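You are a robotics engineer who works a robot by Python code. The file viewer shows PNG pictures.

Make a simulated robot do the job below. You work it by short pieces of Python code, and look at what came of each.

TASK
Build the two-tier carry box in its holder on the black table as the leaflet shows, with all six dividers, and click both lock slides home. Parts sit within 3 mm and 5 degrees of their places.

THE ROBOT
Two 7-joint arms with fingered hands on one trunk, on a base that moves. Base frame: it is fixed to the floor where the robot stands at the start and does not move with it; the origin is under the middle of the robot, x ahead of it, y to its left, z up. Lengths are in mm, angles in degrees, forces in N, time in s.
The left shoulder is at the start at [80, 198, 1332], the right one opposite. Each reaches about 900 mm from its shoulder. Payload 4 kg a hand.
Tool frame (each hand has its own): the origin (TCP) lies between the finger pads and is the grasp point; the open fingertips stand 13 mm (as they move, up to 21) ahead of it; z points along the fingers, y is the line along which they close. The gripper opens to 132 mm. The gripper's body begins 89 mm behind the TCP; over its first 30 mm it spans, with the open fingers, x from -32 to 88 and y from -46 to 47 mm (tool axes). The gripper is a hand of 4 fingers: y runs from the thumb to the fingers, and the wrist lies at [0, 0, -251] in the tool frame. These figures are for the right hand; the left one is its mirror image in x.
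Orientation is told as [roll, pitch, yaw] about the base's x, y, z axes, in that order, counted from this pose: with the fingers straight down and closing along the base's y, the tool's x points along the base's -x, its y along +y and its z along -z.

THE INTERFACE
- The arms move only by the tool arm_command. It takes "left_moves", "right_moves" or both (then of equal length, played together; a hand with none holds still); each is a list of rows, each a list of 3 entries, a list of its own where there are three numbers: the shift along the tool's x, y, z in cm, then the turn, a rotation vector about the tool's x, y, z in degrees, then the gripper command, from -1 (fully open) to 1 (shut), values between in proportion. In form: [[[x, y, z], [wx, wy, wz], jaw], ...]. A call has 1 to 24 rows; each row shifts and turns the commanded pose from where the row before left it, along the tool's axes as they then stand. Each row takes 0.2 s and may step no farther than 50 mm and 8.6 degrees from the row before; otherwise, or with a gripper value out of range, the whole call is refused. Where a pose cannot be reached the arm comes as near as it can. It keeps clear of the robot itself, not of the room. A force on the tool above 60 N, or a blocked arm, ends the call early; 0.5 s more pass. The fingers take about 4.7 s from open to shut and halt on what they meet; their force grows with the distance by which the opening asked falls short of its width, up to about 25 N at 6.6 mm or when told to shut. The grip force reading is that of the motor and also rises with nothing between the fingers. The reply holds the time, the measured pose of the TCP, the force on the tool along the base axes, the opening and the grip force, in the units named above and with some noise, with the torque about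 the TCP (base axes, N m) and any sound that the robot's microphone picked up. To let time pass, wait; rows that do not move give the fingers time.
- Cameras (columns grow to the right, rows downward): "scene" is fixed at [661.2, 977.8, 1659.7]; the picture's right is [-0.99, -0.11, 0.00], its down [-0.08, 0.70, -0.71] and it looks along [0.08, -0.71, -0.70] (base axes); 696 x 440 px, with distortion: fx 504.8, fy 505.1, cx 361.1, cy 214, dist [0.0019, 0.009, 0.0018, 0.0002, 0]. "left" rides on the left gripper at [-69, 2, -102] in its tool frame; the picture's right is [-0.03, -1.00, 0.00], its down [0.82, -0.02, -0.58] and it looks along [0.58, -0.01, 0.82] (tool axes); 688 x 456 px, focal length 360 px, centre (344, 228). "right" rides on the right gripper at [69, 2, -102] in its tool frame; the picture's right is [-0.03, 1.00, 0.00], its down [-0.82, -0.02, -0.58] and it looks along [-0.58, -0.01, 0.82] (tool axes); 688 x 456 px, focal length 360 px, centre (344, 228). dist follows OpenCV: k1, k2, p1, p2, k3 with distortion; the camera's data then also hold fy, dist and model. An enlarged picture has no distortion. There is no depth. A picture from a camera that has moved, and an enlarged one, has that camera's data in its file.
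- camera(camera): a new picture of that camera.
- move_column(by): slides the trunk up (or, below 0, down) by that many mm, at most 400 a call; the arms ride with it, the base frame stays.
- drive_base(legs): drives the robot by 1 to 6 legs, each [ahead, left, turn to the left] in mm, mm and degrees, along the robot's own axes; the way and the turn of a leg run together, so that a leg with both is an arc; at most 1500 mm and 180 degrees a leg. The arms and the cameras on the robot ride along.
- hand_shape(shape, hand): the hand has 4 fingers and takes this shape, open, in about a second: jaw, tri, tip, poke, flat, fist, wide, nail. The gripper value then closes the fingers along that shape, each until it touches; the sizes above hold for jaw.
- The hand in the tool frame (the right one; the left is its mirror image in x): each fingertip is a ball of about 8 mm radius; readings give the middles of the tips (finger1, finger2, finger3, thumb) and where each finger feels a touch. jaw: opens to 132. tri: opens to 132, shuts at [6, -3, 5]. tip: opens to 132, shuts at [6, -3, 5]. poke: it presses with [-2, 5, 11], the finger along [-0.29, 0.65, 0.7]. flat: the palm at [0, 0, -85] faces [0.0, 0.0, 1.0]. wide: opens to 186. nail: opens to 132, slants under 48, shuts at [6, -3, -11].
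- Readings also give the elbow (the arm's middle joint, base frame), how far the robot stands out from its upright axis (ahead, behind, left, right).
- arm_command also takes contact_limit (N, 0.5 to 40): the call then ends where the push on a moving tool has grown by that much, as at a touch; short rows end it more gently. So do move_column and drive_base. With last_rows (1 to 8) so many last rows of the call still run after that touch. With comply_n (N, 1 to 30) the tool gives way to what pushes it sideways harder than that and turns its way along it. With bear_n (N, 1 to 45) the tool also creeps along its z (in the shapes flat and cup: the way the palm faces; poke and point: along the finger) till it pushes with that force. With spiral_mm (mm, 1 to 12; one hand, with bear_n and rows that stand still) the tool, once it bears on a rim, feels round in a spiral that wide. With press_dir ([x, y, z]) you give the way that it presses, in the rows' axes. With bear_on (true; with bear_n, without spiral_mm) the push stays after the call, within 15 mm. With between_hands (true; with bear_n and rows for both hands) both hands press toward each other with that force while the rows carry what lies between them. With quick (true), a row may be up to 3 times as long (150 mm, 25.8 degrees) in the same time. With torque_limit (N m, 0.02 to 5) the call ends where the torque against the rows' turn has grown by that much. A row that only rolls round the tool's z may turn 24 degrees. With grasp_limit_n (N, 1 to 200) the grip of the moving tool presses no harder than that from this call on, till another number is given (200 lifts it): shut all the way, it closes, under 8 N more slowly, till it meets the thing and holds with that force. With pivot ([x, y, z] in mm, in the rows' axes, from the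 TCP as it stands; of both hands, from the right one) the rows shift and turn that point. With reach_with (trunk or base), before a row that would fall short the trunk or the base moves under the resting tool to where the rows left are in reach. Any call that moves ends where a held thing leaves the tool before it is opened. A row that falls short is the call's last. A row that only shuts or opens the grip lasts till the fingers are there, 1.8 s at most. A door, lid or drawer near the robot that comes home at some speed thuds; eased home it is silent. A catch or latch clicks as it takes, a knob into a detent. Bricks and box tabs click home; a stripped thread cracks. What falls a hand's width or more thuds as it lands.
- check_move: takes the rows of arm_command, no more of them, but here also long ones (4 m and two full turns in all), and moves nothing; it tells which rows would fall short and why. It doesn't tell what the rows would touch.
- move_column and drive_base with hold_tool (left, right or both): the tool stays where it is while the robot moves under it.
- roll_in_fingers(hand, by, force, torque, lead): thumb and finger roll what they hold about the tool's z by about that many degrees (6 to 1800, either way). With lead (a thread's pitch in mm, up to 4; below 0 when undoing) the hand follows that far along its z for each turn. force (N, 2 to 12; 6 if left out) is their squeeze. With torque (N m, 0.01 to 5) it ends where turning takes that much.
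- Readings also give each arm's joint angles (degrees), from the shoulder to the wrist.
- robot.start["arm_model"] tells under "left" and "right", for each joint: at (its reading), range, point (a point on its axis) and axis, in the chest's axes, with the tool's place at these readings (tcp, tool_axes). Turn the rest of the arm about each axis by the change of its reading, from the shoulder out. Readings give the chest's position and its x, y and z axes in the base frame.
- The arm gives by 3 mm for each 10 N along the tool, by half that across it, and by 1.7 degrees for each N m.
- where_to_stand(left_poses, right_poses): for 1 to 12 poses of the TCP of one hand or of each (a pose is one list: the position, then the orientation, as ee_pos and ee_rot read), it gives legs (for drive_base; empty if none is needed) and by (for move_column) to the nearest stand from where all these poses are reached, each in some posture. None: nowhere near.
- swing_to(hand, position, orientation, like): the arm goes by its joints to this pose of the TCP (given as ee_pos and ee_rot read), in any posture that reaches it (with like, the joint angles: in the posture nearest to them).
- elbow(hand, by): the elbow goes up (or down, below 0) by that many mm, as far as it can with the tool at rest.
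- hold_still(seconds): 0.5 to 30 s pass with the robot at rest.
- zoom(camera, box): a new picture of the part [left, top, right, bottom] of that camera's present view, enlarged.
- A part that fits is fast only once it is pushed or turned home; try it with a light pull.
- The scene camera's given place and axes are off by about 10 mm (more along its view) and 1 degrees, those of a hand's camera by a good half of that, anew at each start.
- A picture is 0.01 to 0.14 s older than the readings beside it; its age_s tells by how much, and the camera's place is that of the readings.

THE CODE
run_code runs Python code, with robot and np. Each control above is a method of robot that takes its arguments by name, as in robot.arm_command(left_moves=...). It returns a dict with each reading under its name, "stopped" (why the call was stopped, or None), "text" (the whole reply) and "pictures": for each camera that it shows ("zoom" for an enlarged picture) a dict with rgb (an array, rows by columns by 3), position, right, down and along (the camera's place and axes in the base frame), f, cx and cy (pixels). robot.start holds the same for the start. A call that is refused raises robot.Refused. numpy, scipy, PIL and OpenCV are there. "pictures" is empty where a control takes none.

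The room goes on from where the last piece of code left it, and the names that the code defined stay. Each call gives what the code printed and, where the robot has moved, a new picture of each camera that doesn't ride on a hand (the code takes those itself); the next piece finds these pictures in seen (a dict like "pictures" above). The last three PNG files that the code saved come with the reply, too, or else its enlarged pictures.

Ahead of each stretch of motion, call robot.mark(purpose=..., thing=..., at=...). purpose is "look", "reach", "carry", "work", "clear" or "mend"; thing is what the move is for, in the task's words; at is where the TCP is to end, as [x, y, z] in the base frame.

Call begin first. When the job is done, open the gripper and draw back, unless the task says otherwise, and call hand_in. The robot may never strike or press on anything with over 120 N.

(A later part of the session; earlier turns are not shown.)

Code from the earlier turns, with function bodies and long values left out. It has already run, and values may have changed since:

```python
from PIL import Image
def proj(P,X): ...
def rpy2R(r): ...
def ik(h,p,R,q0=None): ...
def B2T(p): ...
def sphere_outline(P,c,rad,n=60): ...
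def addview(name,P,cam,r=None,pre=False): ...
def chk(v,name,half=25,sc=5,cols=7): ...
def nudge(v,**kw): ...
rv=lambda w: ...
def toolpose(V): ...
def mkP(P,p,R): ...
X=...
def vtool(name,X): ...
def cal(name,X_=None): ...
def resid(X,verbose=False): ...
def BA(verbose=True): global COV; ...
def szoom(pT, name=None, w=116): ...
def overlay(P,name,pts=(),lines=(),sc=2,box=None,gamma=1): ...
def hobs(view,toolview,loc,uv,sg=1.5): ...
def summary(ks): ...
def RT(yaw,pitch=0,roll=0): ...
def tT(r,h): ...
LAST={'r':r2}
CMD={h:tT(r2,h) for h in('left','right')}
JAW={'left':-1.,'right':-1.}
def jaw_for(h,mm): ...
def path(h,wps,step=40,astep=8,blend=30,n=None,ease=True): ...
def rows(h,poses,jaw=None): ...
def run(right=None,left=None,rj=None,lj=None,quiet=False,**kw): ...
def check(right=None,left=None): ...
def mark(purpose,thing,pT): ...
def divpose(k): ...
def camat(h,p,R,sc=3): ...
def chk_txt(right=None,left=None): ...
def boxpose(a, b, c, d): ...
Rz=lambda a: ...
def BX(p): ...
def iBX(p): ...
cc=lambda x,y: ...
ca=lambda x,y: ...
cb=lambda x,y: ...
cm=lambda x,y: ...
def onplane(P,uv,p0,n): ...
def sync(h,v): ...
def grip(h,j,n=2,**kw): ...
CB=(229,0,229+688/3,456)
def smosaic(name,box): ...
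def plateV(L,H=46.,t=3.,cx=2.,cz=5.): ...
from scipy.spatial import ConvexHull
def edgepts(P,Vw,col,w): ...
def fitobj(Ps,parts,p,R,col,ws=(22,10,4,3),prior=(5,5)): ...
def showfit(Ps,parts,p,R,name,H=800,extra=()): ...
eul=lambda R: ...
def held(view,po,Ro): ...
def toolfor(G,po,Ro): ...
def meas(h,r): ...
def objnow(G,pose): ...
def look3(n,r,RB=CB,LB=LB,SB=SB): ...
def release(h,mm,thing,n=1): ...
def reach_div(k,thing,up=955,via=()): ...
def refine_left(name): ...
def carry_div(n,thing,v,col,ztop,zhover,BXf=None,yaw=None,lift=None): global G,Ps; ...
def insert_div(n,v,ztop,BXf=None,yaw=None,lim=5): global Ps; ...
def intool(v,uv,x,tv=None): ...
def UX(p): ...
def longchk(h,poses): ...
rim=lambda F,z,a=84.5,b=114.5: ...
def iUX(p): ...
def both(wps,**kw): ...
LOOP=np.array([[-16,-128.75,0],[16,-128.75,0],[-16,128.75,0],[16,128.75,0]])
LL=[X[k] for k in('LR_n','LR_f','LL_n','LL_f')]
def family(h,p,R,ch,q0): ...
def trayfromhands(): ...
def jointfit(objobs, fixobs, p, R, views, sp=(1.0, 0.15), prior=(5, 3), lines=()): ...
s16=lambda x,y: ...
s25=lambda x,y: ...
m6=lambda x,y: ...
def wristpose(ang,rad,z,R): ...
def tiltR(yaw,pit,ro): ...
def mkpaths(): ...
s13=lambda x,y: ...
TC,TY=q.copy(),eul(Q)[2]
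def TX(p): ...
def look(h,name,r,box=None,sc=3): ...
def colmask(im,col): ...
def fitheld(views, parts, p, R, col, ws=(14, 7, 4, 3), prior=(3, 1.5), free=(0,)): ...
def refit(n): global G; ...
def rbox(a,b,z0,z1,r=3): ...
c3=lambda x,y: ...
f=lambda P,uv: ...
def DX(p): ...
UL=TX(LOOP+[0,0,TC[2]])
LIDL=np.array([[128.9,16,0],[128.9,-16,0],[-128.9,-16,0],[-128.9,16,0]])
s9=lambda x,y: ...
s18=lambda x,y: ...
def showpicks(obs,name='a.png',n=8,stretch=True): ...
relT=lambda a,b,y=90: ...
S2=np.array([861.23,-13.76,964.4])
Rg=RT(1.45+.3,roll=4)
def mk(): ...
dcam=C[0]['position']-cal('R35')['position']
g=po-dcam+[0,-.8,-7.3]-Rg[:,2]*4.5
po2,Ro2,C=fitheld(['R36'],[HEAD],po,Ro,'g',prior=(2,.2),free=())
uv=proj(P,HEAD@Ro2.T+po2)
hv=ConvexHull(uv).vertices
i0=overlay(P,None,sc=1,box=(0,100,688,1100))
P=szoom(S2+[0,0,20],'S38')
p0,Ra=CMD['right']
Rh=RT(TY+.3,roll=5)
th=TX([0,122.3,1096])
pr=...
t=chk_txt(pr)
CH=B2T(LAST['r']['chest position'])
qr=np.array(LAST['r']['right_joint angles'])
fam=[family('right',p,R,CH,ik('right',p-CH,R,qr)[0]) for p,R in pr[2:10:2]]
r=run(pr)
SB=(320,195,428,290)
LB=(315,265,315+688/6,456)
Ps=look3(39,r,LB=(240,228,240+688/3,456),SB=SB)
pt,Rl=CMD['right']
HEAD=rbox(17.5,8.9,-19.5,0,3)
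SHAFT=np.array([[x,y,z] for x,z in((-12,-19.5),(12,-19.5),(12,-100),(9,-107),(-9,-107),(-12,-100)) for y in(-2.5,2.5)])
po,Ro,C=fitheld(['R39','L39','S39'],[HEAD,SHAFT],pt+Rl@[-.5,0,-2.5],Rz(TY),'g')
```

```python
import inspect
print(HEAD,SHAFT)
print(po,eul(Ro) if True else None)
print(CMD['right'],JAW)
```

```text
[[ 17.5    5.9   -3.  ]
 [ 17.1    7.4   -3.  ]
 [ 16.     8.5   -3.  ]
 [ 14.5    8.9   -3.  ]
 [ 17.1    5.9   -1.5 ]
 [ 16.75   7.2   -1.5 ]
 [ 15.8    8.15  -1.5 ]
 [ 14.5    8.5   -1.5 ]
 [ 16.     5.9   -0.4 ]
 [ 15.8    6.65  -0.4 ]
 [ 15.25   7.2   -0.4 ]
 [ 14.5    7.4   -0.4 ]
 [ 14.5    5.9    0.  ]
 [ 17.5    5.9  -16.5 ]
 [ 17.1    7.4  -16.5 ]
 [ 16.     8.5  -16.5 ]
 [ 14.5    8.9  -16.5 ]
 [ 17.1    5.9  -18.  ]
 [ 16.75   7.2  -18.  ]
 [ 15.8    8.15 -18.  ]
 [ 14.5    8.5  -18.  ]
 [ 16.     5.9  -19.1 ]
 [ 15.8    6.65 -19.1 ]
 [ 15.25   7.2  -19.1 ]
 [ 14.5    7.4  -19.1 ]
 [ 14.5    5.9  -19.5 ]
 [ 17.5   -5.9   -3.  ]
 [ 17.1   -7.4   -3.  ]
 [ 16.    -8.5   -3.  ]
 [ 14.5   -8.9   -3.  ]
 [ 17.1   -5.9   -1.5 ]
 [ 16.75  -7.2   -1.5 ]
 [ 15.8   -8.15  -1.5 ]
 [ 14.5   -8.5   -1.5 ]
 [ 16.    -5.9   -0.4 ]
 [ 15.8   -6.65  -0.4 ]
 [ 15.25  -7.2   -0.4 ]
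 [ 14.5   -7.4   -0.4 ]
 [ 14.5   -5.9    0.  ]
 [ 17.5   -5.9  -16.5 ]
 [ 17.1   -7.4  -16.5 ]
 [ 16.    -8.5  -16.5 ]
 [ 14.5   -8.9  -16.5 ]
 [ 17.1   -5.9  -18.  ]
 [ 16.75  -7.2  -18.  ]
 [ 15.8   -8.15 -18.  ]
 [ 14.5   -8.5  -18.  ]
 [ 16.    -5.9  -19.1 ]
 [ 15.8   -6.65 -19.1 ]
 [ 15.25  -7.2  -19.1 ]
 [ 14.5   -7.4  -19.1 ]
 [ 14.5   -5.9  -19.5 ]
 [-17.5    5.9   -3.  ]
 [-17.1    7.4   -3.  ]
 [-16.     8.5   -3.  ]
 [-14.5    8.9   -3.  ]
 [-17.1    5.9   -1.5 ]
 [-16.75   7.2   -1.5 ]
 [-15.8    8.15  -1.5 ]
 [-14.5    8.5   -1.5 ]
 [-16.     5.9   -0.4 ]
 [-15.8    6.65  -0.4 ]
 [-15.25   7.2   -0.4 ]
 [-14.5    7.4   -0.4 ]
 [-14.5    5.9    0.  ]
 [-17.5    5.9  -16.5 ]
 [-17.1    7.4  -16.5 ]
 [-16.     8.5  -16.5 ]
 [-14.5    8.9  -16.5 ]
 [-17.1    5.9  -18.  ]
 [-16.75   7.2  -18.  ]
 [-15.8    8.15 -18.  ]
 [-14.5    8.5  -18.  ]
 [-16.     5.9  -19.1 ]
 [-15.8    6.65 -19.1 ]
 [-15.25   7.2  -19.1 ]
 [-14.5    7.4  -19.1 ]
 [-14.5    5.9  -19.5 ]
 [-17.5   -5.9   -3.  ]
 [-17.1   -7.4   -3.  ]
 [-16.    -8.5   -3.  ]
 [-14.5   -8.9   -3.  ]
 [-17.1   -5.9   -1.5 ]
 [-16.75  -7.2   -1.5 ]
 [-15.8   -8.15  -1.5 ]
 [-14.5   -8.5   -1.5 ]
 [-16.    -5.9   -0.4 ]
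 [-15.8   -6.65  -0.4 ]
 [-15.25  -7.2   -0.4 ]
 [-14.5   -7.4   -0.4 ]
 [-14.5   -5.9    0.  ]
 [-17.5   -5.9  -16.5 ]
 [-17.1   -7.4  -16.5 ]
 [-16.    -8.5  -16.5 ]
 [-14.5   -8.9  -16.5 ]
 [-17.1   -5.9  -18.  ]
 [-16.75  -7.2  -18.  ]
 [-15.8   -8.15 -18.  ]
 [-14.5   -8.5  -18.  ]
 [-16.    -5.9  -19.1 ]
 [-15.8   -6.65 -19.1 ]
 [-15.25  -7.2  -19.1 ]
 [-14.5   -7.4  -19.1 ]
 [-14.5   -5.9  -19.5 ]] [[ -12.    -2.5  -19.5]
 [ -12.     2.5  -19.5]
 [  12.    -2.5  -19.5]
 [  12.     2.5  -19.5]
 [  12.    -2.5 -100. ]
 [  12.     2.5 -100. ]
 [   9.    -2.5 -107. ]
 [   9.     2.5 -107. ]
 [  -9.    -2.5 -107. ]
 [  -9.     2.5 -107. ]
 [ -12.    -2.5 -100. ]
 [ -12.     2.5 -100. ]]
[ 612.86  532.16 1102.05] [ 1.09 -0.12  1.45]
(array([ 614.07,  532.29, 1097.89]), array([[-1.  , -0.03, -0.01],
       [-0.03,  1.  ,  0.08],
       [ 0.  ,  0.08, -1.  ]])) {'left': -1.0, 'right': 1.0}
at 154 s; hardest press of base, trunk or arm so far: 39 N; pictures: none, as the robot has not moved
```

```python
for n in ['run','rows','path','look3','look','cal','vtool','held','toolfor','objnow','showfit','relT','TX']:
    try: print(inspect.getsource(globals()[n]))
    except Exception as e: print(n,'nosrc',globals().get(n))
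print(type(LOOP),type(UL),type(LL),type(LIDL))
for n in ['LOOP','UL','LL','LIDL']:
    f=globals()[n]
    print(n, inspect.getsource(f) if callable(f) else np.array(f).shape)
print(CB,SB)
```

```text
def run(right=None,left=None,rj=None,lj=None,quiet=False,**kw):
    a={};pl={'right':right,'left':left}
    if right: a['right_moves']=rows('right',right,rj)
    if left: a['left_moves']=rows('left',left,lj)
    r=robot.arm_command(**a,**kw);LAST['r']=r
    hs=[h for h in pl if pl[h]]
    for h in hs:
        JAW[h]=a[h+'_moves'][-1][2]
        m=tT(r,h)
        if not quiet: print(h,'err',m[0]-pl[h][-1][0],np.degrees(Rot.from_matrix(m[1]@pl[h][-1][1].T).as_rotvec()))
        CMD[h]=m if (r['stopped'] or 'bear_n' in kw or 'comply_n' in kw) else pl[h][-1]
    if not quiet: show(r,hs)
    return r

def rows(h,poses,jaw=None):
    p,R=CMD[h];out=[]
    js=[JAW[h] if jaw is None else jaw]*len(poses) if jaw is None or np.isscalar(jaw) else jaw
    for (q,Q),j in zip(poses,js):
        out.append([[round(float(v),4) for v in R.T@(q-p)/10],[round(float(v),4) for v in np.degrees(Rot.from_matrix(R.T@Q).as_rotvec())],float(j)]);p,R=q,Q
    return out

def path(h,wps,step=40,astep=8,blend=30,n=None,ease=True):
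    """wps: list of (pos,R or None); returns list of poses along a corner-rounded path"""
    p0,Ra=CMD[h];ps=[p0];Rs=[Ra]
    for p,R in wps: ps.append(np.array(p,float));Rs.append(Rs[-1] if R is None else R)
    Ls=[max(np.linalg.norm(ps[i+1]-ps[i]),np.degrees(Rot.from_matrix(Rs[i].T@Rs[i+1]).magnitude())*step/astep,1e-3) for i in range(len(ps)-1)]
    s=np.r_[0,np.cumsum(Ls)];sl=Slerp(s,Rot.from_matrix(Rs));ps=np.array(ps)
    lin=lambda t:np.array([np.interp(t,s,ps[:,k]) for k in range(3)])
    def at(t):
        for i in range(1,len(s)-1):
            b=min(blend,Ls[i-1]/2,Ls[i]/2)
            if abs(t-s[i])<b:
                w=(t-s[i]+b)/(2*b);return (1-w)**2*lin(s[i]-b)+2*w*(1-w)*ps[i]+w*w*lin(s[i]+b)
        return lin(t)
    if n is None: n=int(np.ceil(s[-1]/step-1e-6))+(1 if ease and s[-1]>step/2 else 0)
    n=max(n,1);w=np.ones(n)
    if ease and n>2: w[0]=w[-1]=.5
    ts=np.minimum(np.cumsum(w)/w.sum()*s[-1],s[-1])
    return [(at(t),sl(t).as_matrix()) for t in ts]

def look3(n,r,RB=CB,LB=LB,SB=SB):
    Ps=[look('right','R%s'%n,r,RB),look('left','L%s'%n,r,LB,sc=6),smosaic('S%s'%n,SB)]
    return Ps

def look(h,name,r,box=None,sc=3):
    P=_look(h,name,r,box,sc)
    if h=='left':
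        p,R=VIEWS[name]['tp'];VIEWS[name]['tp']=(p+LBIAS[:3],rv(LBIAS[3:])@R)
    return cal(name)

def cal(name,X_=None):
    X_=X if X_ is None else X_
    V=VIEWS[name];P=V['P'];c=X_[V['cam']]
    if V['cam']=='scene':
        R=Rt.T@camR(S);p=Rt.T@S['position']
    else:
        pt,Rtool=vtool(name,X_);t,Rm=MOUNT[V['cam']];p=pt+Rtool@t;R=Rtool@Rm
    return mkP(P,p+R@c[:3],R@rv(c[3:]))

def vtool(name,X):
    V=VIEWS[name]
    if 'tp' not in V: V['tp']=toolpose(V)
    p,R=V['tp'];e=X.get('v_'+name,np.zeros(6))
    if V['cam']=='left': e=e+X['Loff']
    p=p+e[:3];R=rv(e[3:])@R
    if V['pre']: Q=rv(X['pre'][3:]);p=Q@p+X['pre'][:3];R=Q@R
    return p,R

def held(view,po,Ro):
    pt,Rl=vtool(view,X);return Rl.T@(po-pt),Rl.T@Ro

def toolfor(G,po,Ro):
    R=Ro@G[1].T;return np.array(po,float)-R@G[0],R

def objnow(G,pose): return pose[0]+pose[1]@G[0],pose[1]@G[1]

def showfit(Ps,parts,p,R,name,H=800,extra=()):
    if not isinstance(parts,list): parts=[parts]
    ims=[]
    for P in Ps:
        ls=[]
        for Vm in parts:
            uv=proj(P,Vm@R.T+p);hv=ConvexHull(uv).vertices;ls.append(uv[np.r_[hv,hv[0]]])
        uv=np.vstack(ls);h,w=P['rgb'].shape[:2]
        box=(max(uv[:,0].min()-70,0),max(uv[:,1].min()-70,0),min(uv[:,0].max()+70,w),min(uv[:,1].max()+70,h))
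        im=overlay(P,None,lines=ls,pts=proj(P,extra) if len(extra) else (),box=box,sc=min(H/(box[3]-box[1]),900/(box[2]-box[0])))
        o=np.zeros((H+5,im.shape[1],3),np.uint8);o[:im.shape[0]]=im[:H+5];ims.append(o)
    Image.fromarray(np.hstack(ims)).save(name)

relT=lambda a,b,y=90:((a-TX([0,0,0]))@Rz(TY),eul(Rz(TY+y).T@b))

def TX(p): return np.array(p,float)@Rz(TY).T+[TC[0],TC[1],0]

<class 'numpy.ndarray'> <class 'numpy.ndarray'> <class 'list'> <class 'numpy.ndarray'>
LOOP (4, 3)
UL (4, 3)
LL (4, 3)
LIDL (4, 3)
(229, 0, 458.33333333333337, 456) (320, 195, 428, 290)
at 154 s; hardest press of base, trunk or arm so far: 39 N; pictures: none, as the robot has not moved
```

```python
print(LOOP,UL,LL,LIDL)
G=held('R39',po,Ro);print(G[0],eul(G[1]))
def hole(side,z,du=0,dv=0,w=13,t=3.3):
    return TX([[du+a*w,side*122.3+dv+b*t,z] for a,b in [(1,1),(1,-1),(-1,-1),(-1,1),(1,1)]])
def showloops(Cs,side,p=None,R=None,name='a.png',zs=(981.7,973.6,957.6,914,898),H=900):
    ims=[]
    for P in Cs:
        ls=[proj(P,hole(side,z)) for z in zs]
        uv=np.vstack(ls[:3] if P is not Cs[0] else ls);h,w=P['rgb'].shape[:2]
        if p is not None:
            u=proj(P,SHAFT@R.T+p);hv=ConvexHull(u).vertices;ls.append(u[np.r_[hv,hv[0]]])
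        m=60
        box=(max(uv[:,0].min()-m,0),max(uv[:,1].min()-m,0),min(uv[:,0].max()+m,w),min(uv[:,1].max()+m,h))
        if box[2]<=box[0]+5 or box[3]<=box[1]+5: continue
        im=overlay(P,None,lines=ls,box=box,sc=min(H/(box[3]-box[1]),800/(box[2]-box[0])),gamma=1.6)
        o=np.zeros((H+5,im.shape[1],3),np.uint8);o[:im.shape[0]]=im[:H+5];ims.append(o)
    Image.fromarray(np.hstack(ims)).save(name)
showloops(C,1,po,Ro)
print([c['rgb'].shape for c in C])
```

```text
[[ -16.   -128.75    0.  ]
 [  16.   -128.75    0.  ]
 [ -16.    128.75    0.  ]
 [  16.    128.75    0.  ]] [[603.06 280.54 973.61]
 [635.04 281.39 973.61]
 [596.2  537.95 973.61]
 [628.19 538.8  973.61]] [array([602.67, 279.87, 913.93]), array([634.49, 280.79, 913.96]), array([596.15, 537.48, 913.91]), array([628.06, 538.41, 913.93])] [[ 128.9   16.     0. ]
 [ 128.9  -16.     0. ]
 [-128.9  -16.     0. ]
 [-128.9   16.     0. ]]
[ 1.23  0.25 -4.14] [176.28   0.33 180.  ]
[(1368, 688, 3), (1368, 1376, 3), (570, 648, 3)]
at 154 s; hardest press of base, trunk or arm so far: 39 N; pictures: none, as the robot has not moved
```

View /workdir/runs/start0/a.png

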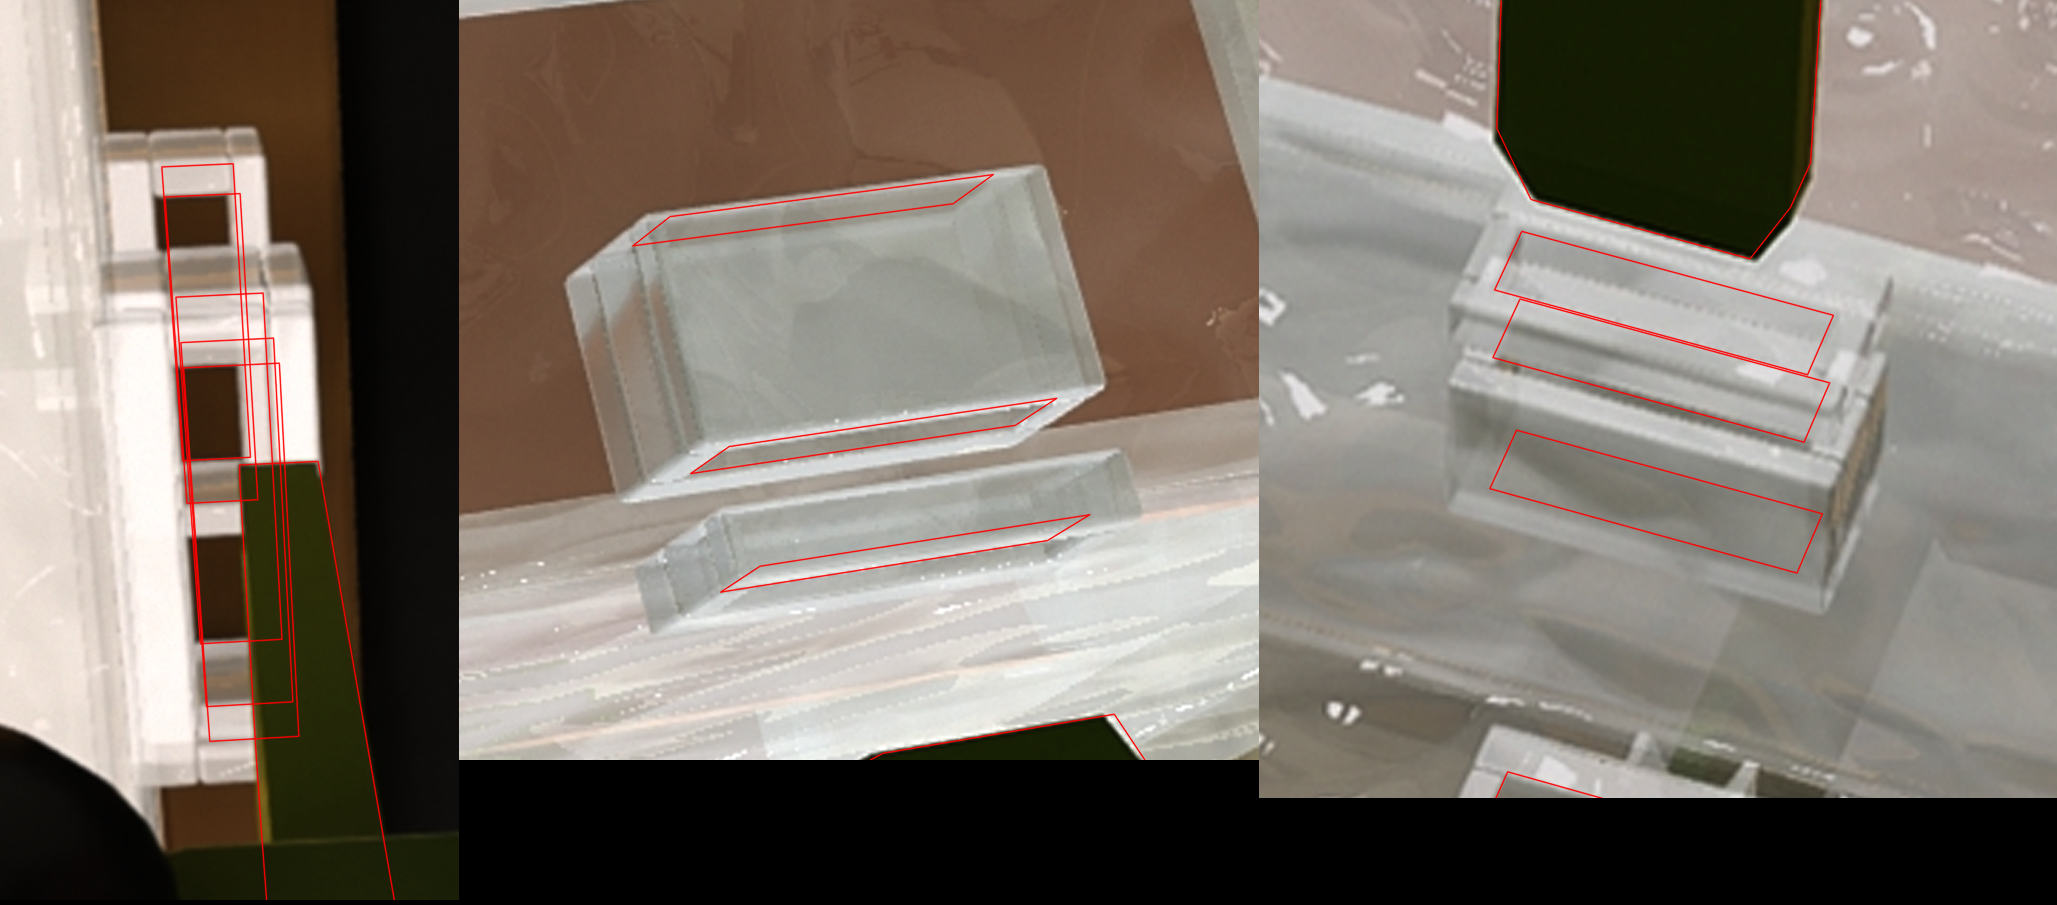

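```python
tgt=toolfor(G,TX([-.4,121.8,985+107]),Rz(TY))
print(tgt[0],eul(tgt[1]))
pr=path('right',[tgt],step=5)
print(len(pr),chk_txt(pr))
mark('carry','left lock slide',toolfor(G,TX([-.4,121.8,1001.3]),Rz(TY))[0])
r=run(right=pr,contact_limit=4)
LBW=(240,228,240+688/3,456)
Ps=look3(40,r,LB=LB)
print(LB)
refine_left('L40')
po,Ro=objnow(G,vtool('R40',X))
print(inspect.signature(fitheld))
po,Ro,C=fitheld(['R40','L40','S40'],[HEAD,SHAFT],po,Ro,'g')
print(relT(po,Ro,0),'tip',relT(po+Ro@[0,0,-107],Ro,0)[0])
showloops(C,1,po,Ro)
```

```text
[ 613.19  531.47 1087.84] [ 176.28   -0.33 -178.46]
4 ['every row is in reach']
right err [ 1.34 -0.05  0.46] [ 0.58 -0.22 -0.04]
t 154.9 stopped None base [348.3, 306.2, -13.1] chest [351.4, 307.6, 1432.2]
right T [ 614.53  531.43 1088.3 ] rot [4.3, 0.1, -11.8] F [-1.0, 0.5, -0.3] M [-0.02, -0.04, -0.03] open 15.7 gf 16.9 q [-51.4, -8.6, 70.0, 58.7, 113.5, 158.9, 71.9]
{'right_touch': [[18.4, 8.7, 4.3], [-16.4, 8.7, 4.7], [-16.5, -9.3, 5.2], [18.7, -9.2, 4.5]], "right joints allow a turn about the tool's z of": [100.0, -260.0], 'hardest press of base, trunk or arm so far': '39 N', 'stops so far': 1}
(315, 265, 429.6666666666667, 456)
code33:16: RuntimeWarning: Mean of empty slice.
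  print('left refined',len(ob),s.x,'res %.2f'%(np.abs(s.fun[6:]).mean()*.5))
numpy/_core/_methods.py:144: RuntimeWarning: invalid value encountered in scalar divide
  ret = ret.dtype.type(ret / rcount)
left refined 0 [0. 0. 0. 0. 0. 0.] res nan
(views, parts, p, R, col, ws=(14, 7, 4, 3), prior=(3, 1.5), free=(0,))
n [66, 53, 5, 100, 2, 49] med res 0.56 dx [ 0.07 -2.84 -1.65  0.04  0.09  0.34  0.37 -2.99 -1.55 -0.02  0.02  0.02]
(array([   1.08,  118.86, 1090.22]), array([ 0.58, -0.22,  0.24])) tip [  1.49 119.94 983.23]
at 155 s; hardest press of base, trunk or arm so far: 39 N; pictures: scene
```

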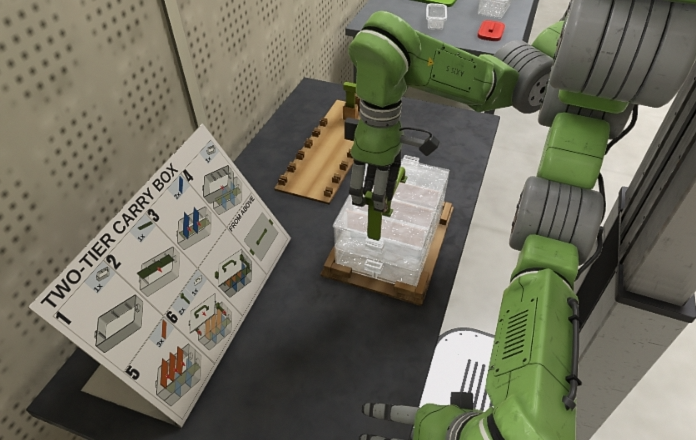

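```python
LBN=LB;LB=LBW
look('left','L40',r,LBW,sc=6);refine_left('L40')
po,Ro=objnow(G,vtool('R40',X))
po,Ro,C=fitheld(['R40','L40','S40'],[HEAD,SHAFT],po,Ro,'g')
print(relT(po,Ro,0),'tip',relT(po+Ro@[0,0,-107],Ro,0)[0])
showloops(C,1,po,Ro)
P=C[0];uv=proj(P,TX([0,122.3,975]));overlay(P,'b.png',box=(uv[0]-70,uv[1]-170,uv[0]+70,uv[1]+110),sc=5,gamma=2.2);
```

```text
left refined 9 [ 0.51 -0.14  1.87  0.07 -0.02  0.1 ] res 0.22
n [66, 51, 7, 97, 2, 49] med res 0.36 dx [-0.08 -0.76  0.28 -0.02  0.06  0.18  0.29 -0.9   0.27 -0.04  0.02  0.01]
(array([   0.99,  120.94, 1092.16]), array([ 0.53, -0.24,  0.08])) tip [  1.44 121.92 985.16]
at 155 s; hardest press of base, trunk or arm so far: 39 N; pictures: b.png
```

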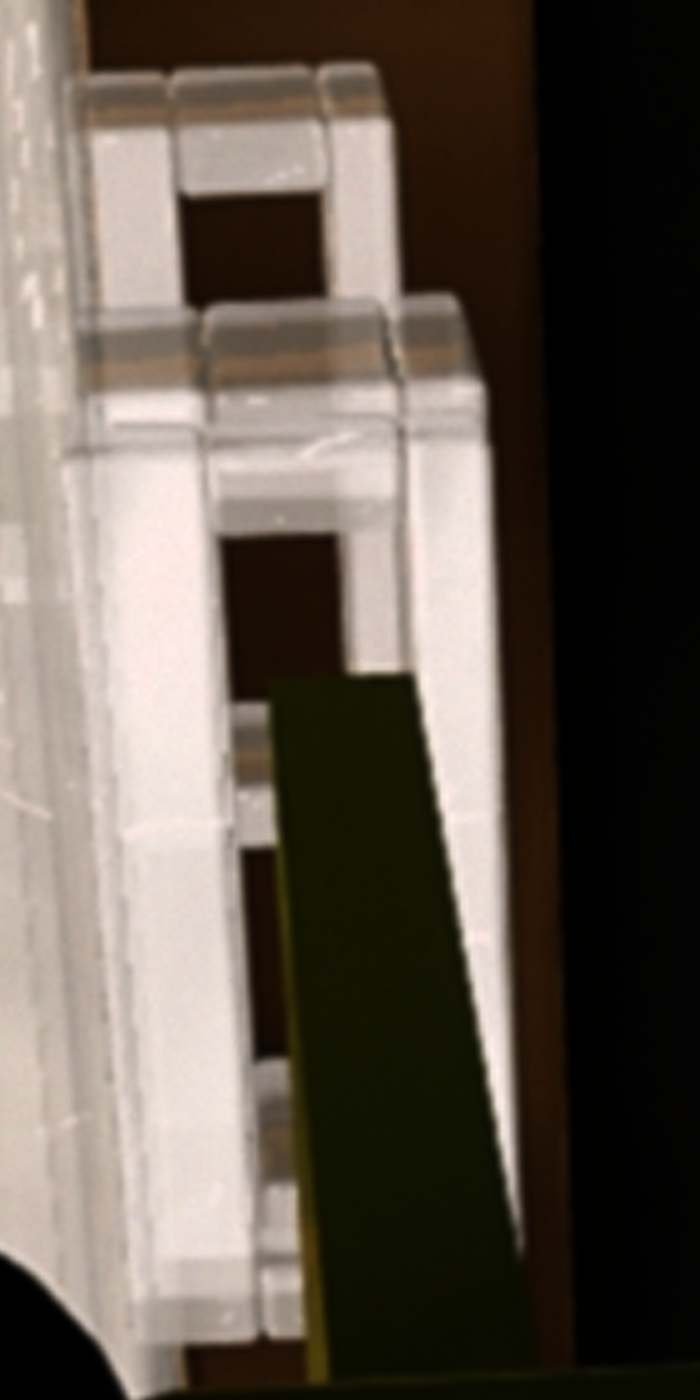

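```python
sync('right','R40');G=held('R40',po,Ro)
def slidepose(side,ztip,du=0,dv=0,roll=0,pitch=0):
    Rs=Rz(TY)@rpy2R([roll,pitch,0])@rpy2R([0,0,0]).T
    return toolfor(G,TX([du,side*122.3+dv,ztip])+Rs@[0,0,107],Rs)
print(relT(*objnow(G,slidepose(1,984,-.4,-.9,.2,0)),0))
pr=[slidepose(1,984.6,.5,-.65,.35,-.1),slidepose(1,984,-.5,-.9,.2),slidepose(1,983,-.5,-.9,.2),slidepose(1,981,-.5,-.9,.2),slidepose(1,978,-.5,-.9,.2),slidepose(1,975,-.5,-.9,.2),slidepose(1,972,-.5,-.9,.2),slidepose(1,968,-.5,-.9,.1),slidepose(1,964,-.5,-.9,0)]
print(chk_txt(pr))
r=run(right=pr,contact_limit=3)
look3(41,r,LB=LBW);refine_left('L41')
po,Ro=objnow(G,vtool('R41',X))
po,Ro,C=fitheld(['R41','L41','S41'],[HEAD,SHAFT],po,Ro,'g')
print(relT(po,Ro,0),'tip',relT(po+Ro@[0,0,-107],Ro,0)[0])
showloops(C,1,po,Ro)
P=C[0];uv=proj(P,TX([0,122.3,975]));overlay(P,'b.png',box=(uv[0]-70,uv[1]-170,uv[0]+70,uv[1]+110),sc=4,gamma=2.2);
```

```text
(array([  -0.4 ,  121.03, 1091.  ]), array([0.2, 0. , 0. ]))
['every row is in reach']
right err [-0.53  0.6   1.34] [-0.24  0.12  0.14]
t 157.1 stopped None base [348.3, 306.2, -13.1] chest [351.6, 307.5, 1432.3]
right T [ 612.65  532.42 1067.9 ] rot [3.5, 0.4, -11.8] F [0.0, 0.1, 0.4] M [-0.01, -0.01, -0.01] open 15.7 gf 17.2 q [-51.9, -7.4, 64.7, 61.3, 115.4, 156.4, 74.4]
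{'right_touch': [[17.3, 8.9, 3.9], [-15.4, 9.1, 4.4], [-15.7, -9.5, 4.7], [19.2, -8.6, 5.1]], "right joints allow a turn about the tool's z of": [100.0, -260.0], 'hardest press of base, trunk or arm so far': '39 N', 'stops so far': 1}
left refined 9 [ 0.57 -0.28  1.74  0.07 -0.03  0.06] res 0.19
n [43, 37, 9, 66, 2, 32] med res 0.29 dx [ 0.02 -0.96 -2.06  0.07 -0.1   0.44  0.29 -1.85 -1.5  -0.01  0.01  0.  ]
(array([  -1.09,  121.45, 1070.36]), array([-0.19, -0.01,  0.57])) tip [ -1.07 121.09 963.36]
at 157 s; hardest press of base, trunk or arm so far: 39 N; pictures: scene, b.png
```

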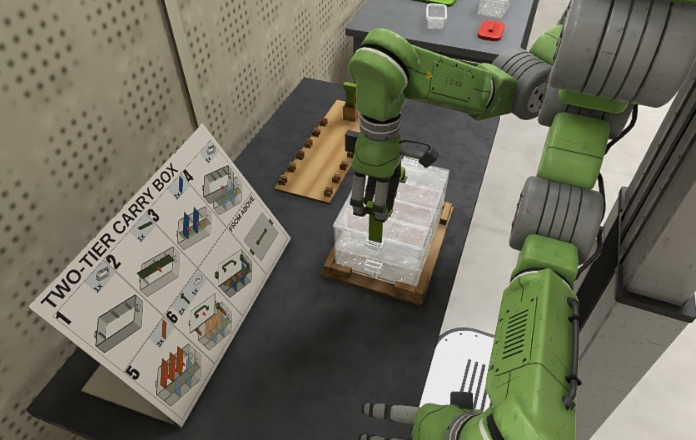

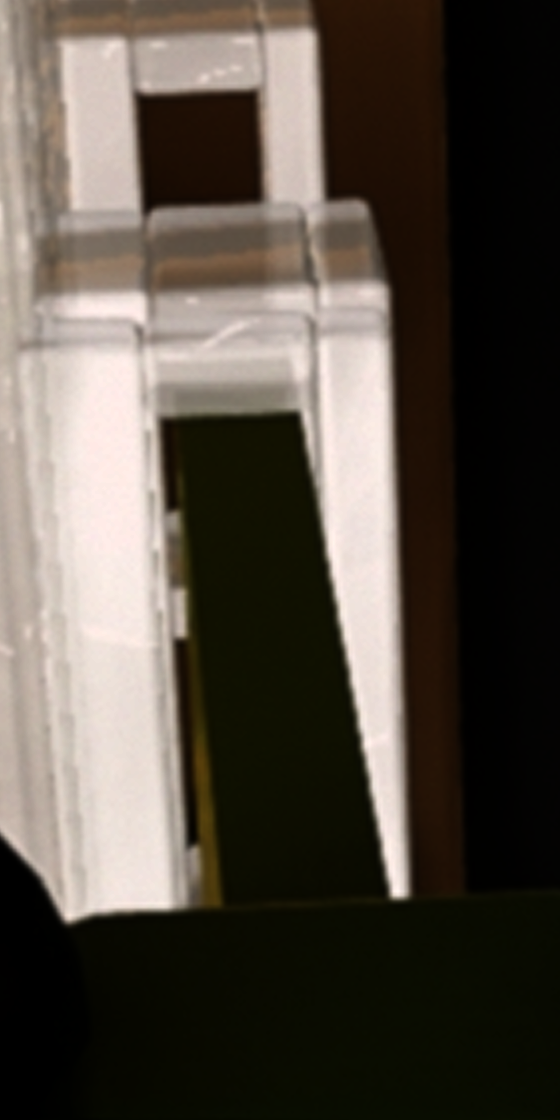

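```python
sync('right','R41');G=held('R41',po,Ro)
pr=[slidepose(1,z,-.75,-1.0,0) for z in (960,955,950,945,940,935,930,925,920,916,913,910,906)]
print(chk_txt(pr))
r=run(right=pr,contact_limit=4)
def seeslide(n,side=1,SBx=None,useL=True):
    global po,Ro,C
    look3(n,r,LB=LBW,SB=SBx or SB);refine_left('L%s'%n)
    po,Ro=objnow(G,vtool('R%s'%n,X))
    po,Ro,C=fitheld(['R%s'%n,'L%s'%n,'S%s'%n],[HEAD,SHAFT],po,Ro,'g')
    print(relT(po,Ro,0),'tip',relT(po+Ro@[0,0,-107],Ro,0)[0])
    showfit(C,[HEAD,SHAFT],po,Ro,'a%s.png'%n,H=1000)
seeslide(42)
```

```text
['every row is in reach']
right err [ 0.48 -1.7  -2.91] [0.22 0.22 0.08]
t 160.7 stopped None base [348.3, 306.2, -13.1] chest [352.2, 308.3, 1432.6]
right T [ 613.41  530.95 1007.7 ] rot [3.9, 0.6, -12.3] F [0.1, 0.2, 0.1] M [-0.01, 0.0, 0.0] open 15.5 gf 17.3 q [-51.5, -6.2, 51.8, 67.3, 127.3, 142.6, 85.9]
{'right_touch': [[18.2, 9.1, 3.5], [-16.5, 9.3, 3.9], [-16.4, -8.6, 4.6], [17.4, -9.0, 4.9]], "right joints allow a turn about the tool's z of": [100.0, -270.0], 'hardest press of base, trunk or arm so far': '39 N', 'stops so far': 1}
left refined 9 [ 0.41  0.38  1.77  0.12 -0.03  0.05] res 0.42
n [39, 1, 5, 56, 5, 33] med res 0.47 dx [-1.33  1.67  2.4  -2.13 -1.45 -0.54 -0.49 -1.03 -0.1  -0.    0.    0.01]
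(array([  -1.87,  122.14, 1013.48]), array([-1.93, -1.19, -0.43])) tip [  0.33 118.52 906.56]
at 161 s; hardest press of base, trunk or arm so far: 39 N; pictures: scene, a42.png
```

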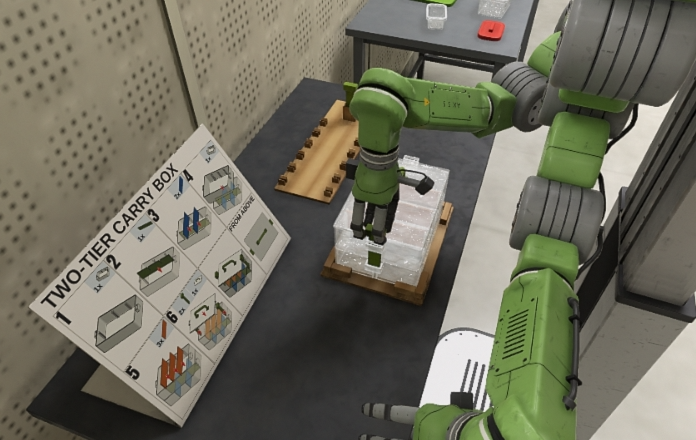

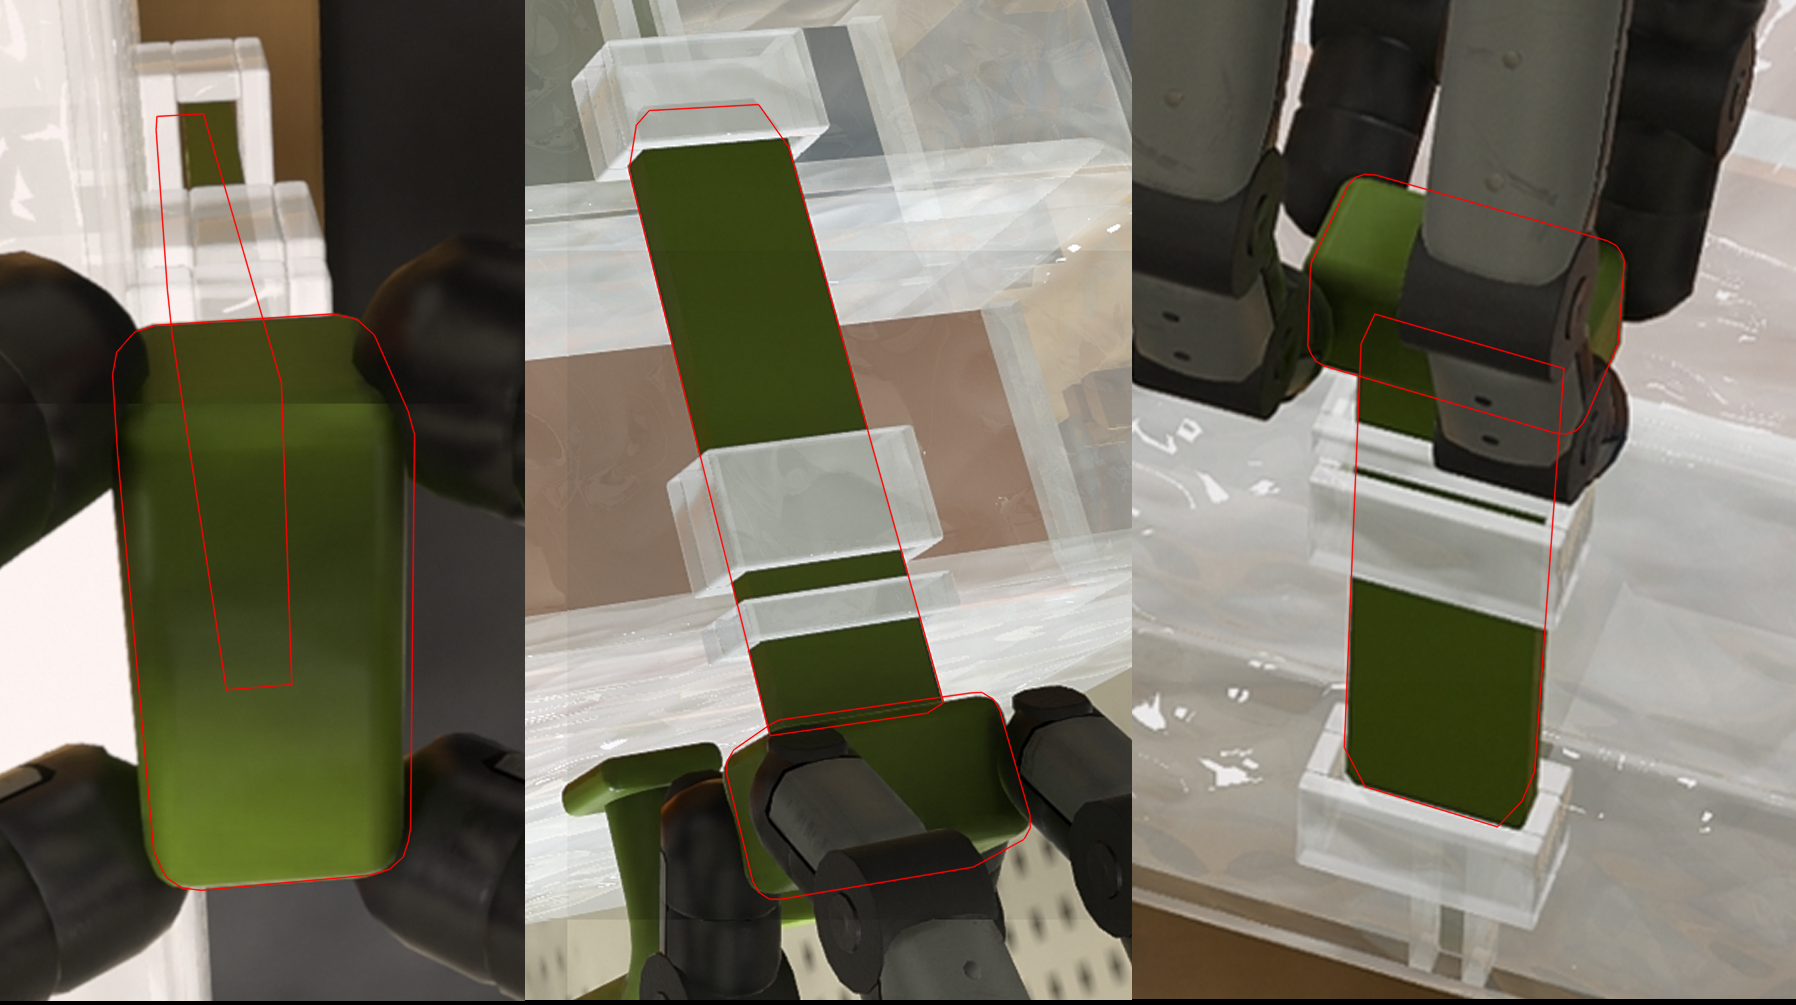

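```python
p0,R0=CMD['right']
print(p0)
pr=[(p0-[0,0,d],R0) for d in (2,4,6,7.5,9,10,11,12,13)]
mark('work','left lock slide',pr[-1][0])
r=run(right=pr,contact_limit=15)
print(r['text'])
def views3(n,r,SBx=None,file=None,side=1,H=1000):
    look3(n,r,LB=LBW,SB=SBx or SB);refine_left('L%s'%n)
    Cs=[cal(k+str(n)) for k in 'RLS']
    showfit(Cs,[HEAD,SHAFT],TX([0,side*122.,1001.3]),Rz(TY),file or 'a%s.png'%n,H=H)
    return Cs
Cs=views3(43,r)
```

```text
[ 612.92  532.66 1010.61]
right err [ 0.59 -1.27  0.89] [0.32 0.12 0.08]
t 163.0 stopped None base [348.3, 306.2, -13.1] chest [352.1, 308.1, 1432.7]
right T [613.51 531.39 998.5 ] rot [4.0, 0.5, -12.3] F [1.7, -0.7, 2.6] M [0.02, -0.01, 0.04] open 16.0 gf 24.9 q [-51.5, -5.5, 49.3, 68.0, 129.1, 140.0, 87.7]
{'right_touch': [[18.3, 8.7, 3.9], [-15.7, 9.7, 4.8], [-15.8, -8.8, 4.6], [19.0, -9.1, 4.4]], "right joints allow a turn about the tool's z of": [90.0, -270.0], 'heard': 'snap', 'hardest press of base, trunk or arm so far': '39 N', 'stops so far': 1}
time: 163.0
left_ee_pos: [614.6, 710.0, 1003.0]
left_ee_rot: [-14.4, 24.1, 90.9]
left_force: [-0.4, -0.4, -0.2]
left_wrist_torque: [-0.01, 0.0, 0.03]
left_opening: 132.2
left_finger_force: 0.0
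left_shape: jaw
left_fingertips: [[-17.6, 73.9, 6.0], [17.4, 74.3, 5.6], [17.1, -73.6, 5.5], [-17.9, -74.3, 5.9]]
left_joint angles: [90.3, -41.4, 83.9, 57.7, 127.4, 164.9, -140.5]
left_elbow: [482.1, 508.7, 1209.4]
right_ee_pos: [719.3, 376.0, 998.5]
right_ee_rot: [4.0, 0.5, -12.3]
right_force: [1.7, -0.7, 2.6]
right_wrist_torque: [0.02, -0.01, 0.04]
right_opening: 16.0
right_finger_force: 24.9
right_shape: jaw
right_fingertips: [[18.1, 14.0, 4.8], [-17.8, 13.1, 4.3], [-18.0, -13.2, 4.0], [19.0, -13.7, 3.9]]
right_touch: [[18.3, 8.7, 3.9], [-15.7, 9.7, 4.8], [-15.8, -8.8, 4.6], [19.0, -9.1, 4.4]]
right_joint angles: [-51.5, -5.5, 49.3, 68.0, 129.1, 140.0, 87.7]
right_elbow: [481.4, 173.6, 1170.3]
right joints allow a turn about the tool's z of: [90.0, -270.0]
trunk travel left (down, up): [-841.0, -1.0]
robot x, y, heading: [348.3, 306.2, -13.1]
stands out: [398.0, 275.0, 595.0, 295.0]
chest position: [352.1, 308.1, 1432.7]
chest axes: [[0.9734, -0.229, -0.0008], [0.229, 0.9734, -0.0012], [0.001, 0.001, 1.0]]
heard: snap
hardest press of base, trunk or arm so far: 39 N
stops so far: 1
left refined 9 [ 0.38  0.36  2.02  0.13 -0.01  0.11] res 0.50
at 163 s; hardest press of base, trunk or arm so far: 39 N; pictures: scene, a43.png
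```

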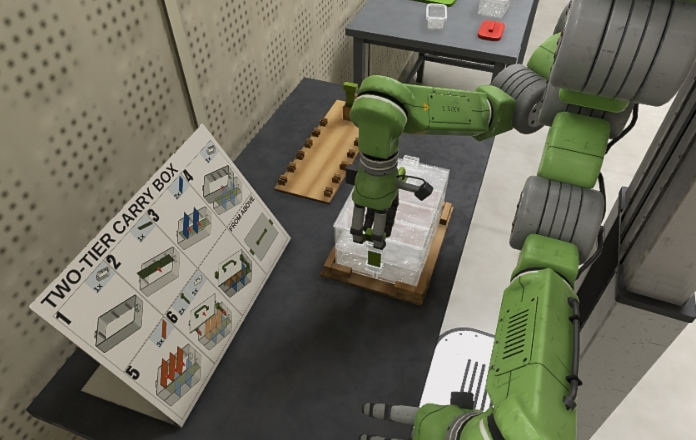

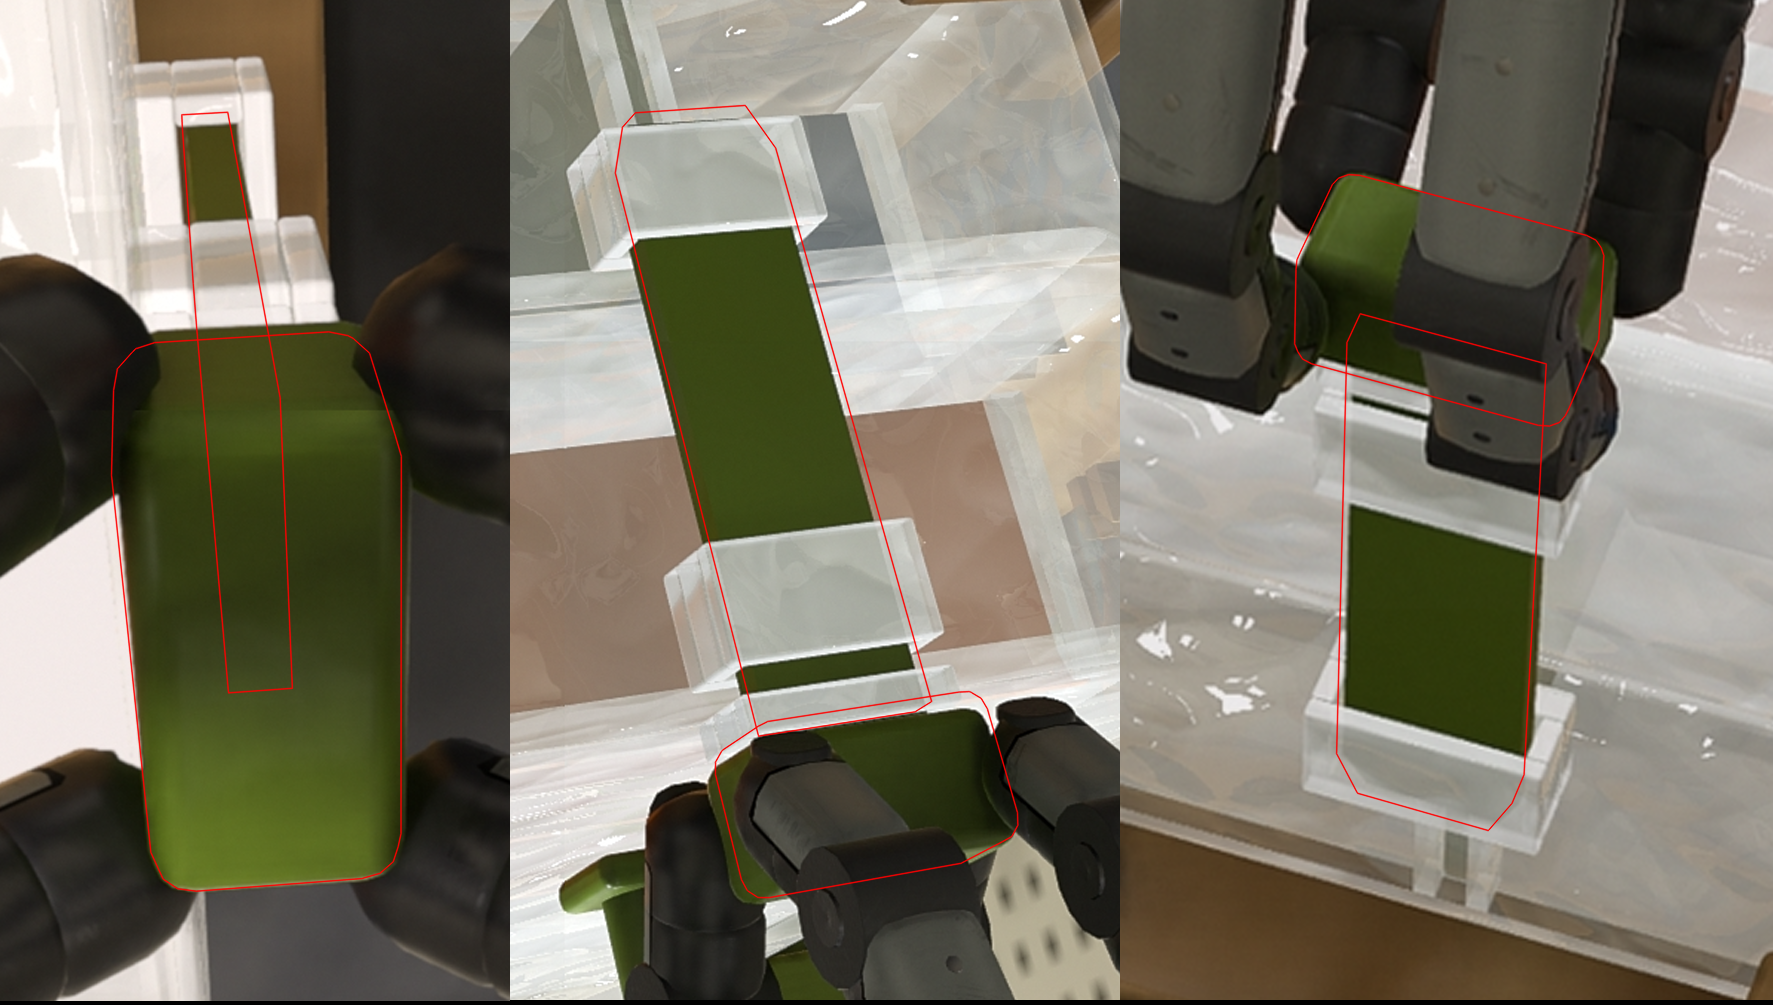

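```python
P=Cs[1]
a=proj(P,TX([0,122.3,980]));b=proj(P,TX([0,122.3,900]))
i1=overlay(P,None,box=(a[0]-170,a[1]-130,a[0]+170,a[1]+130),sc=3,gamma=.8)
i2=overlay(P,None,box=(b[0]-170,b[1]-130,b[0]+170,b[1]+130),sc=3,gamma=1.2)
Image.fromarray(np.hstack([i1,i2])).save('c43.png')
```

```text
at 163 s; hardest press of base, trunk or arm so far: 39 N; pictures: none, as the robot has not moved
```

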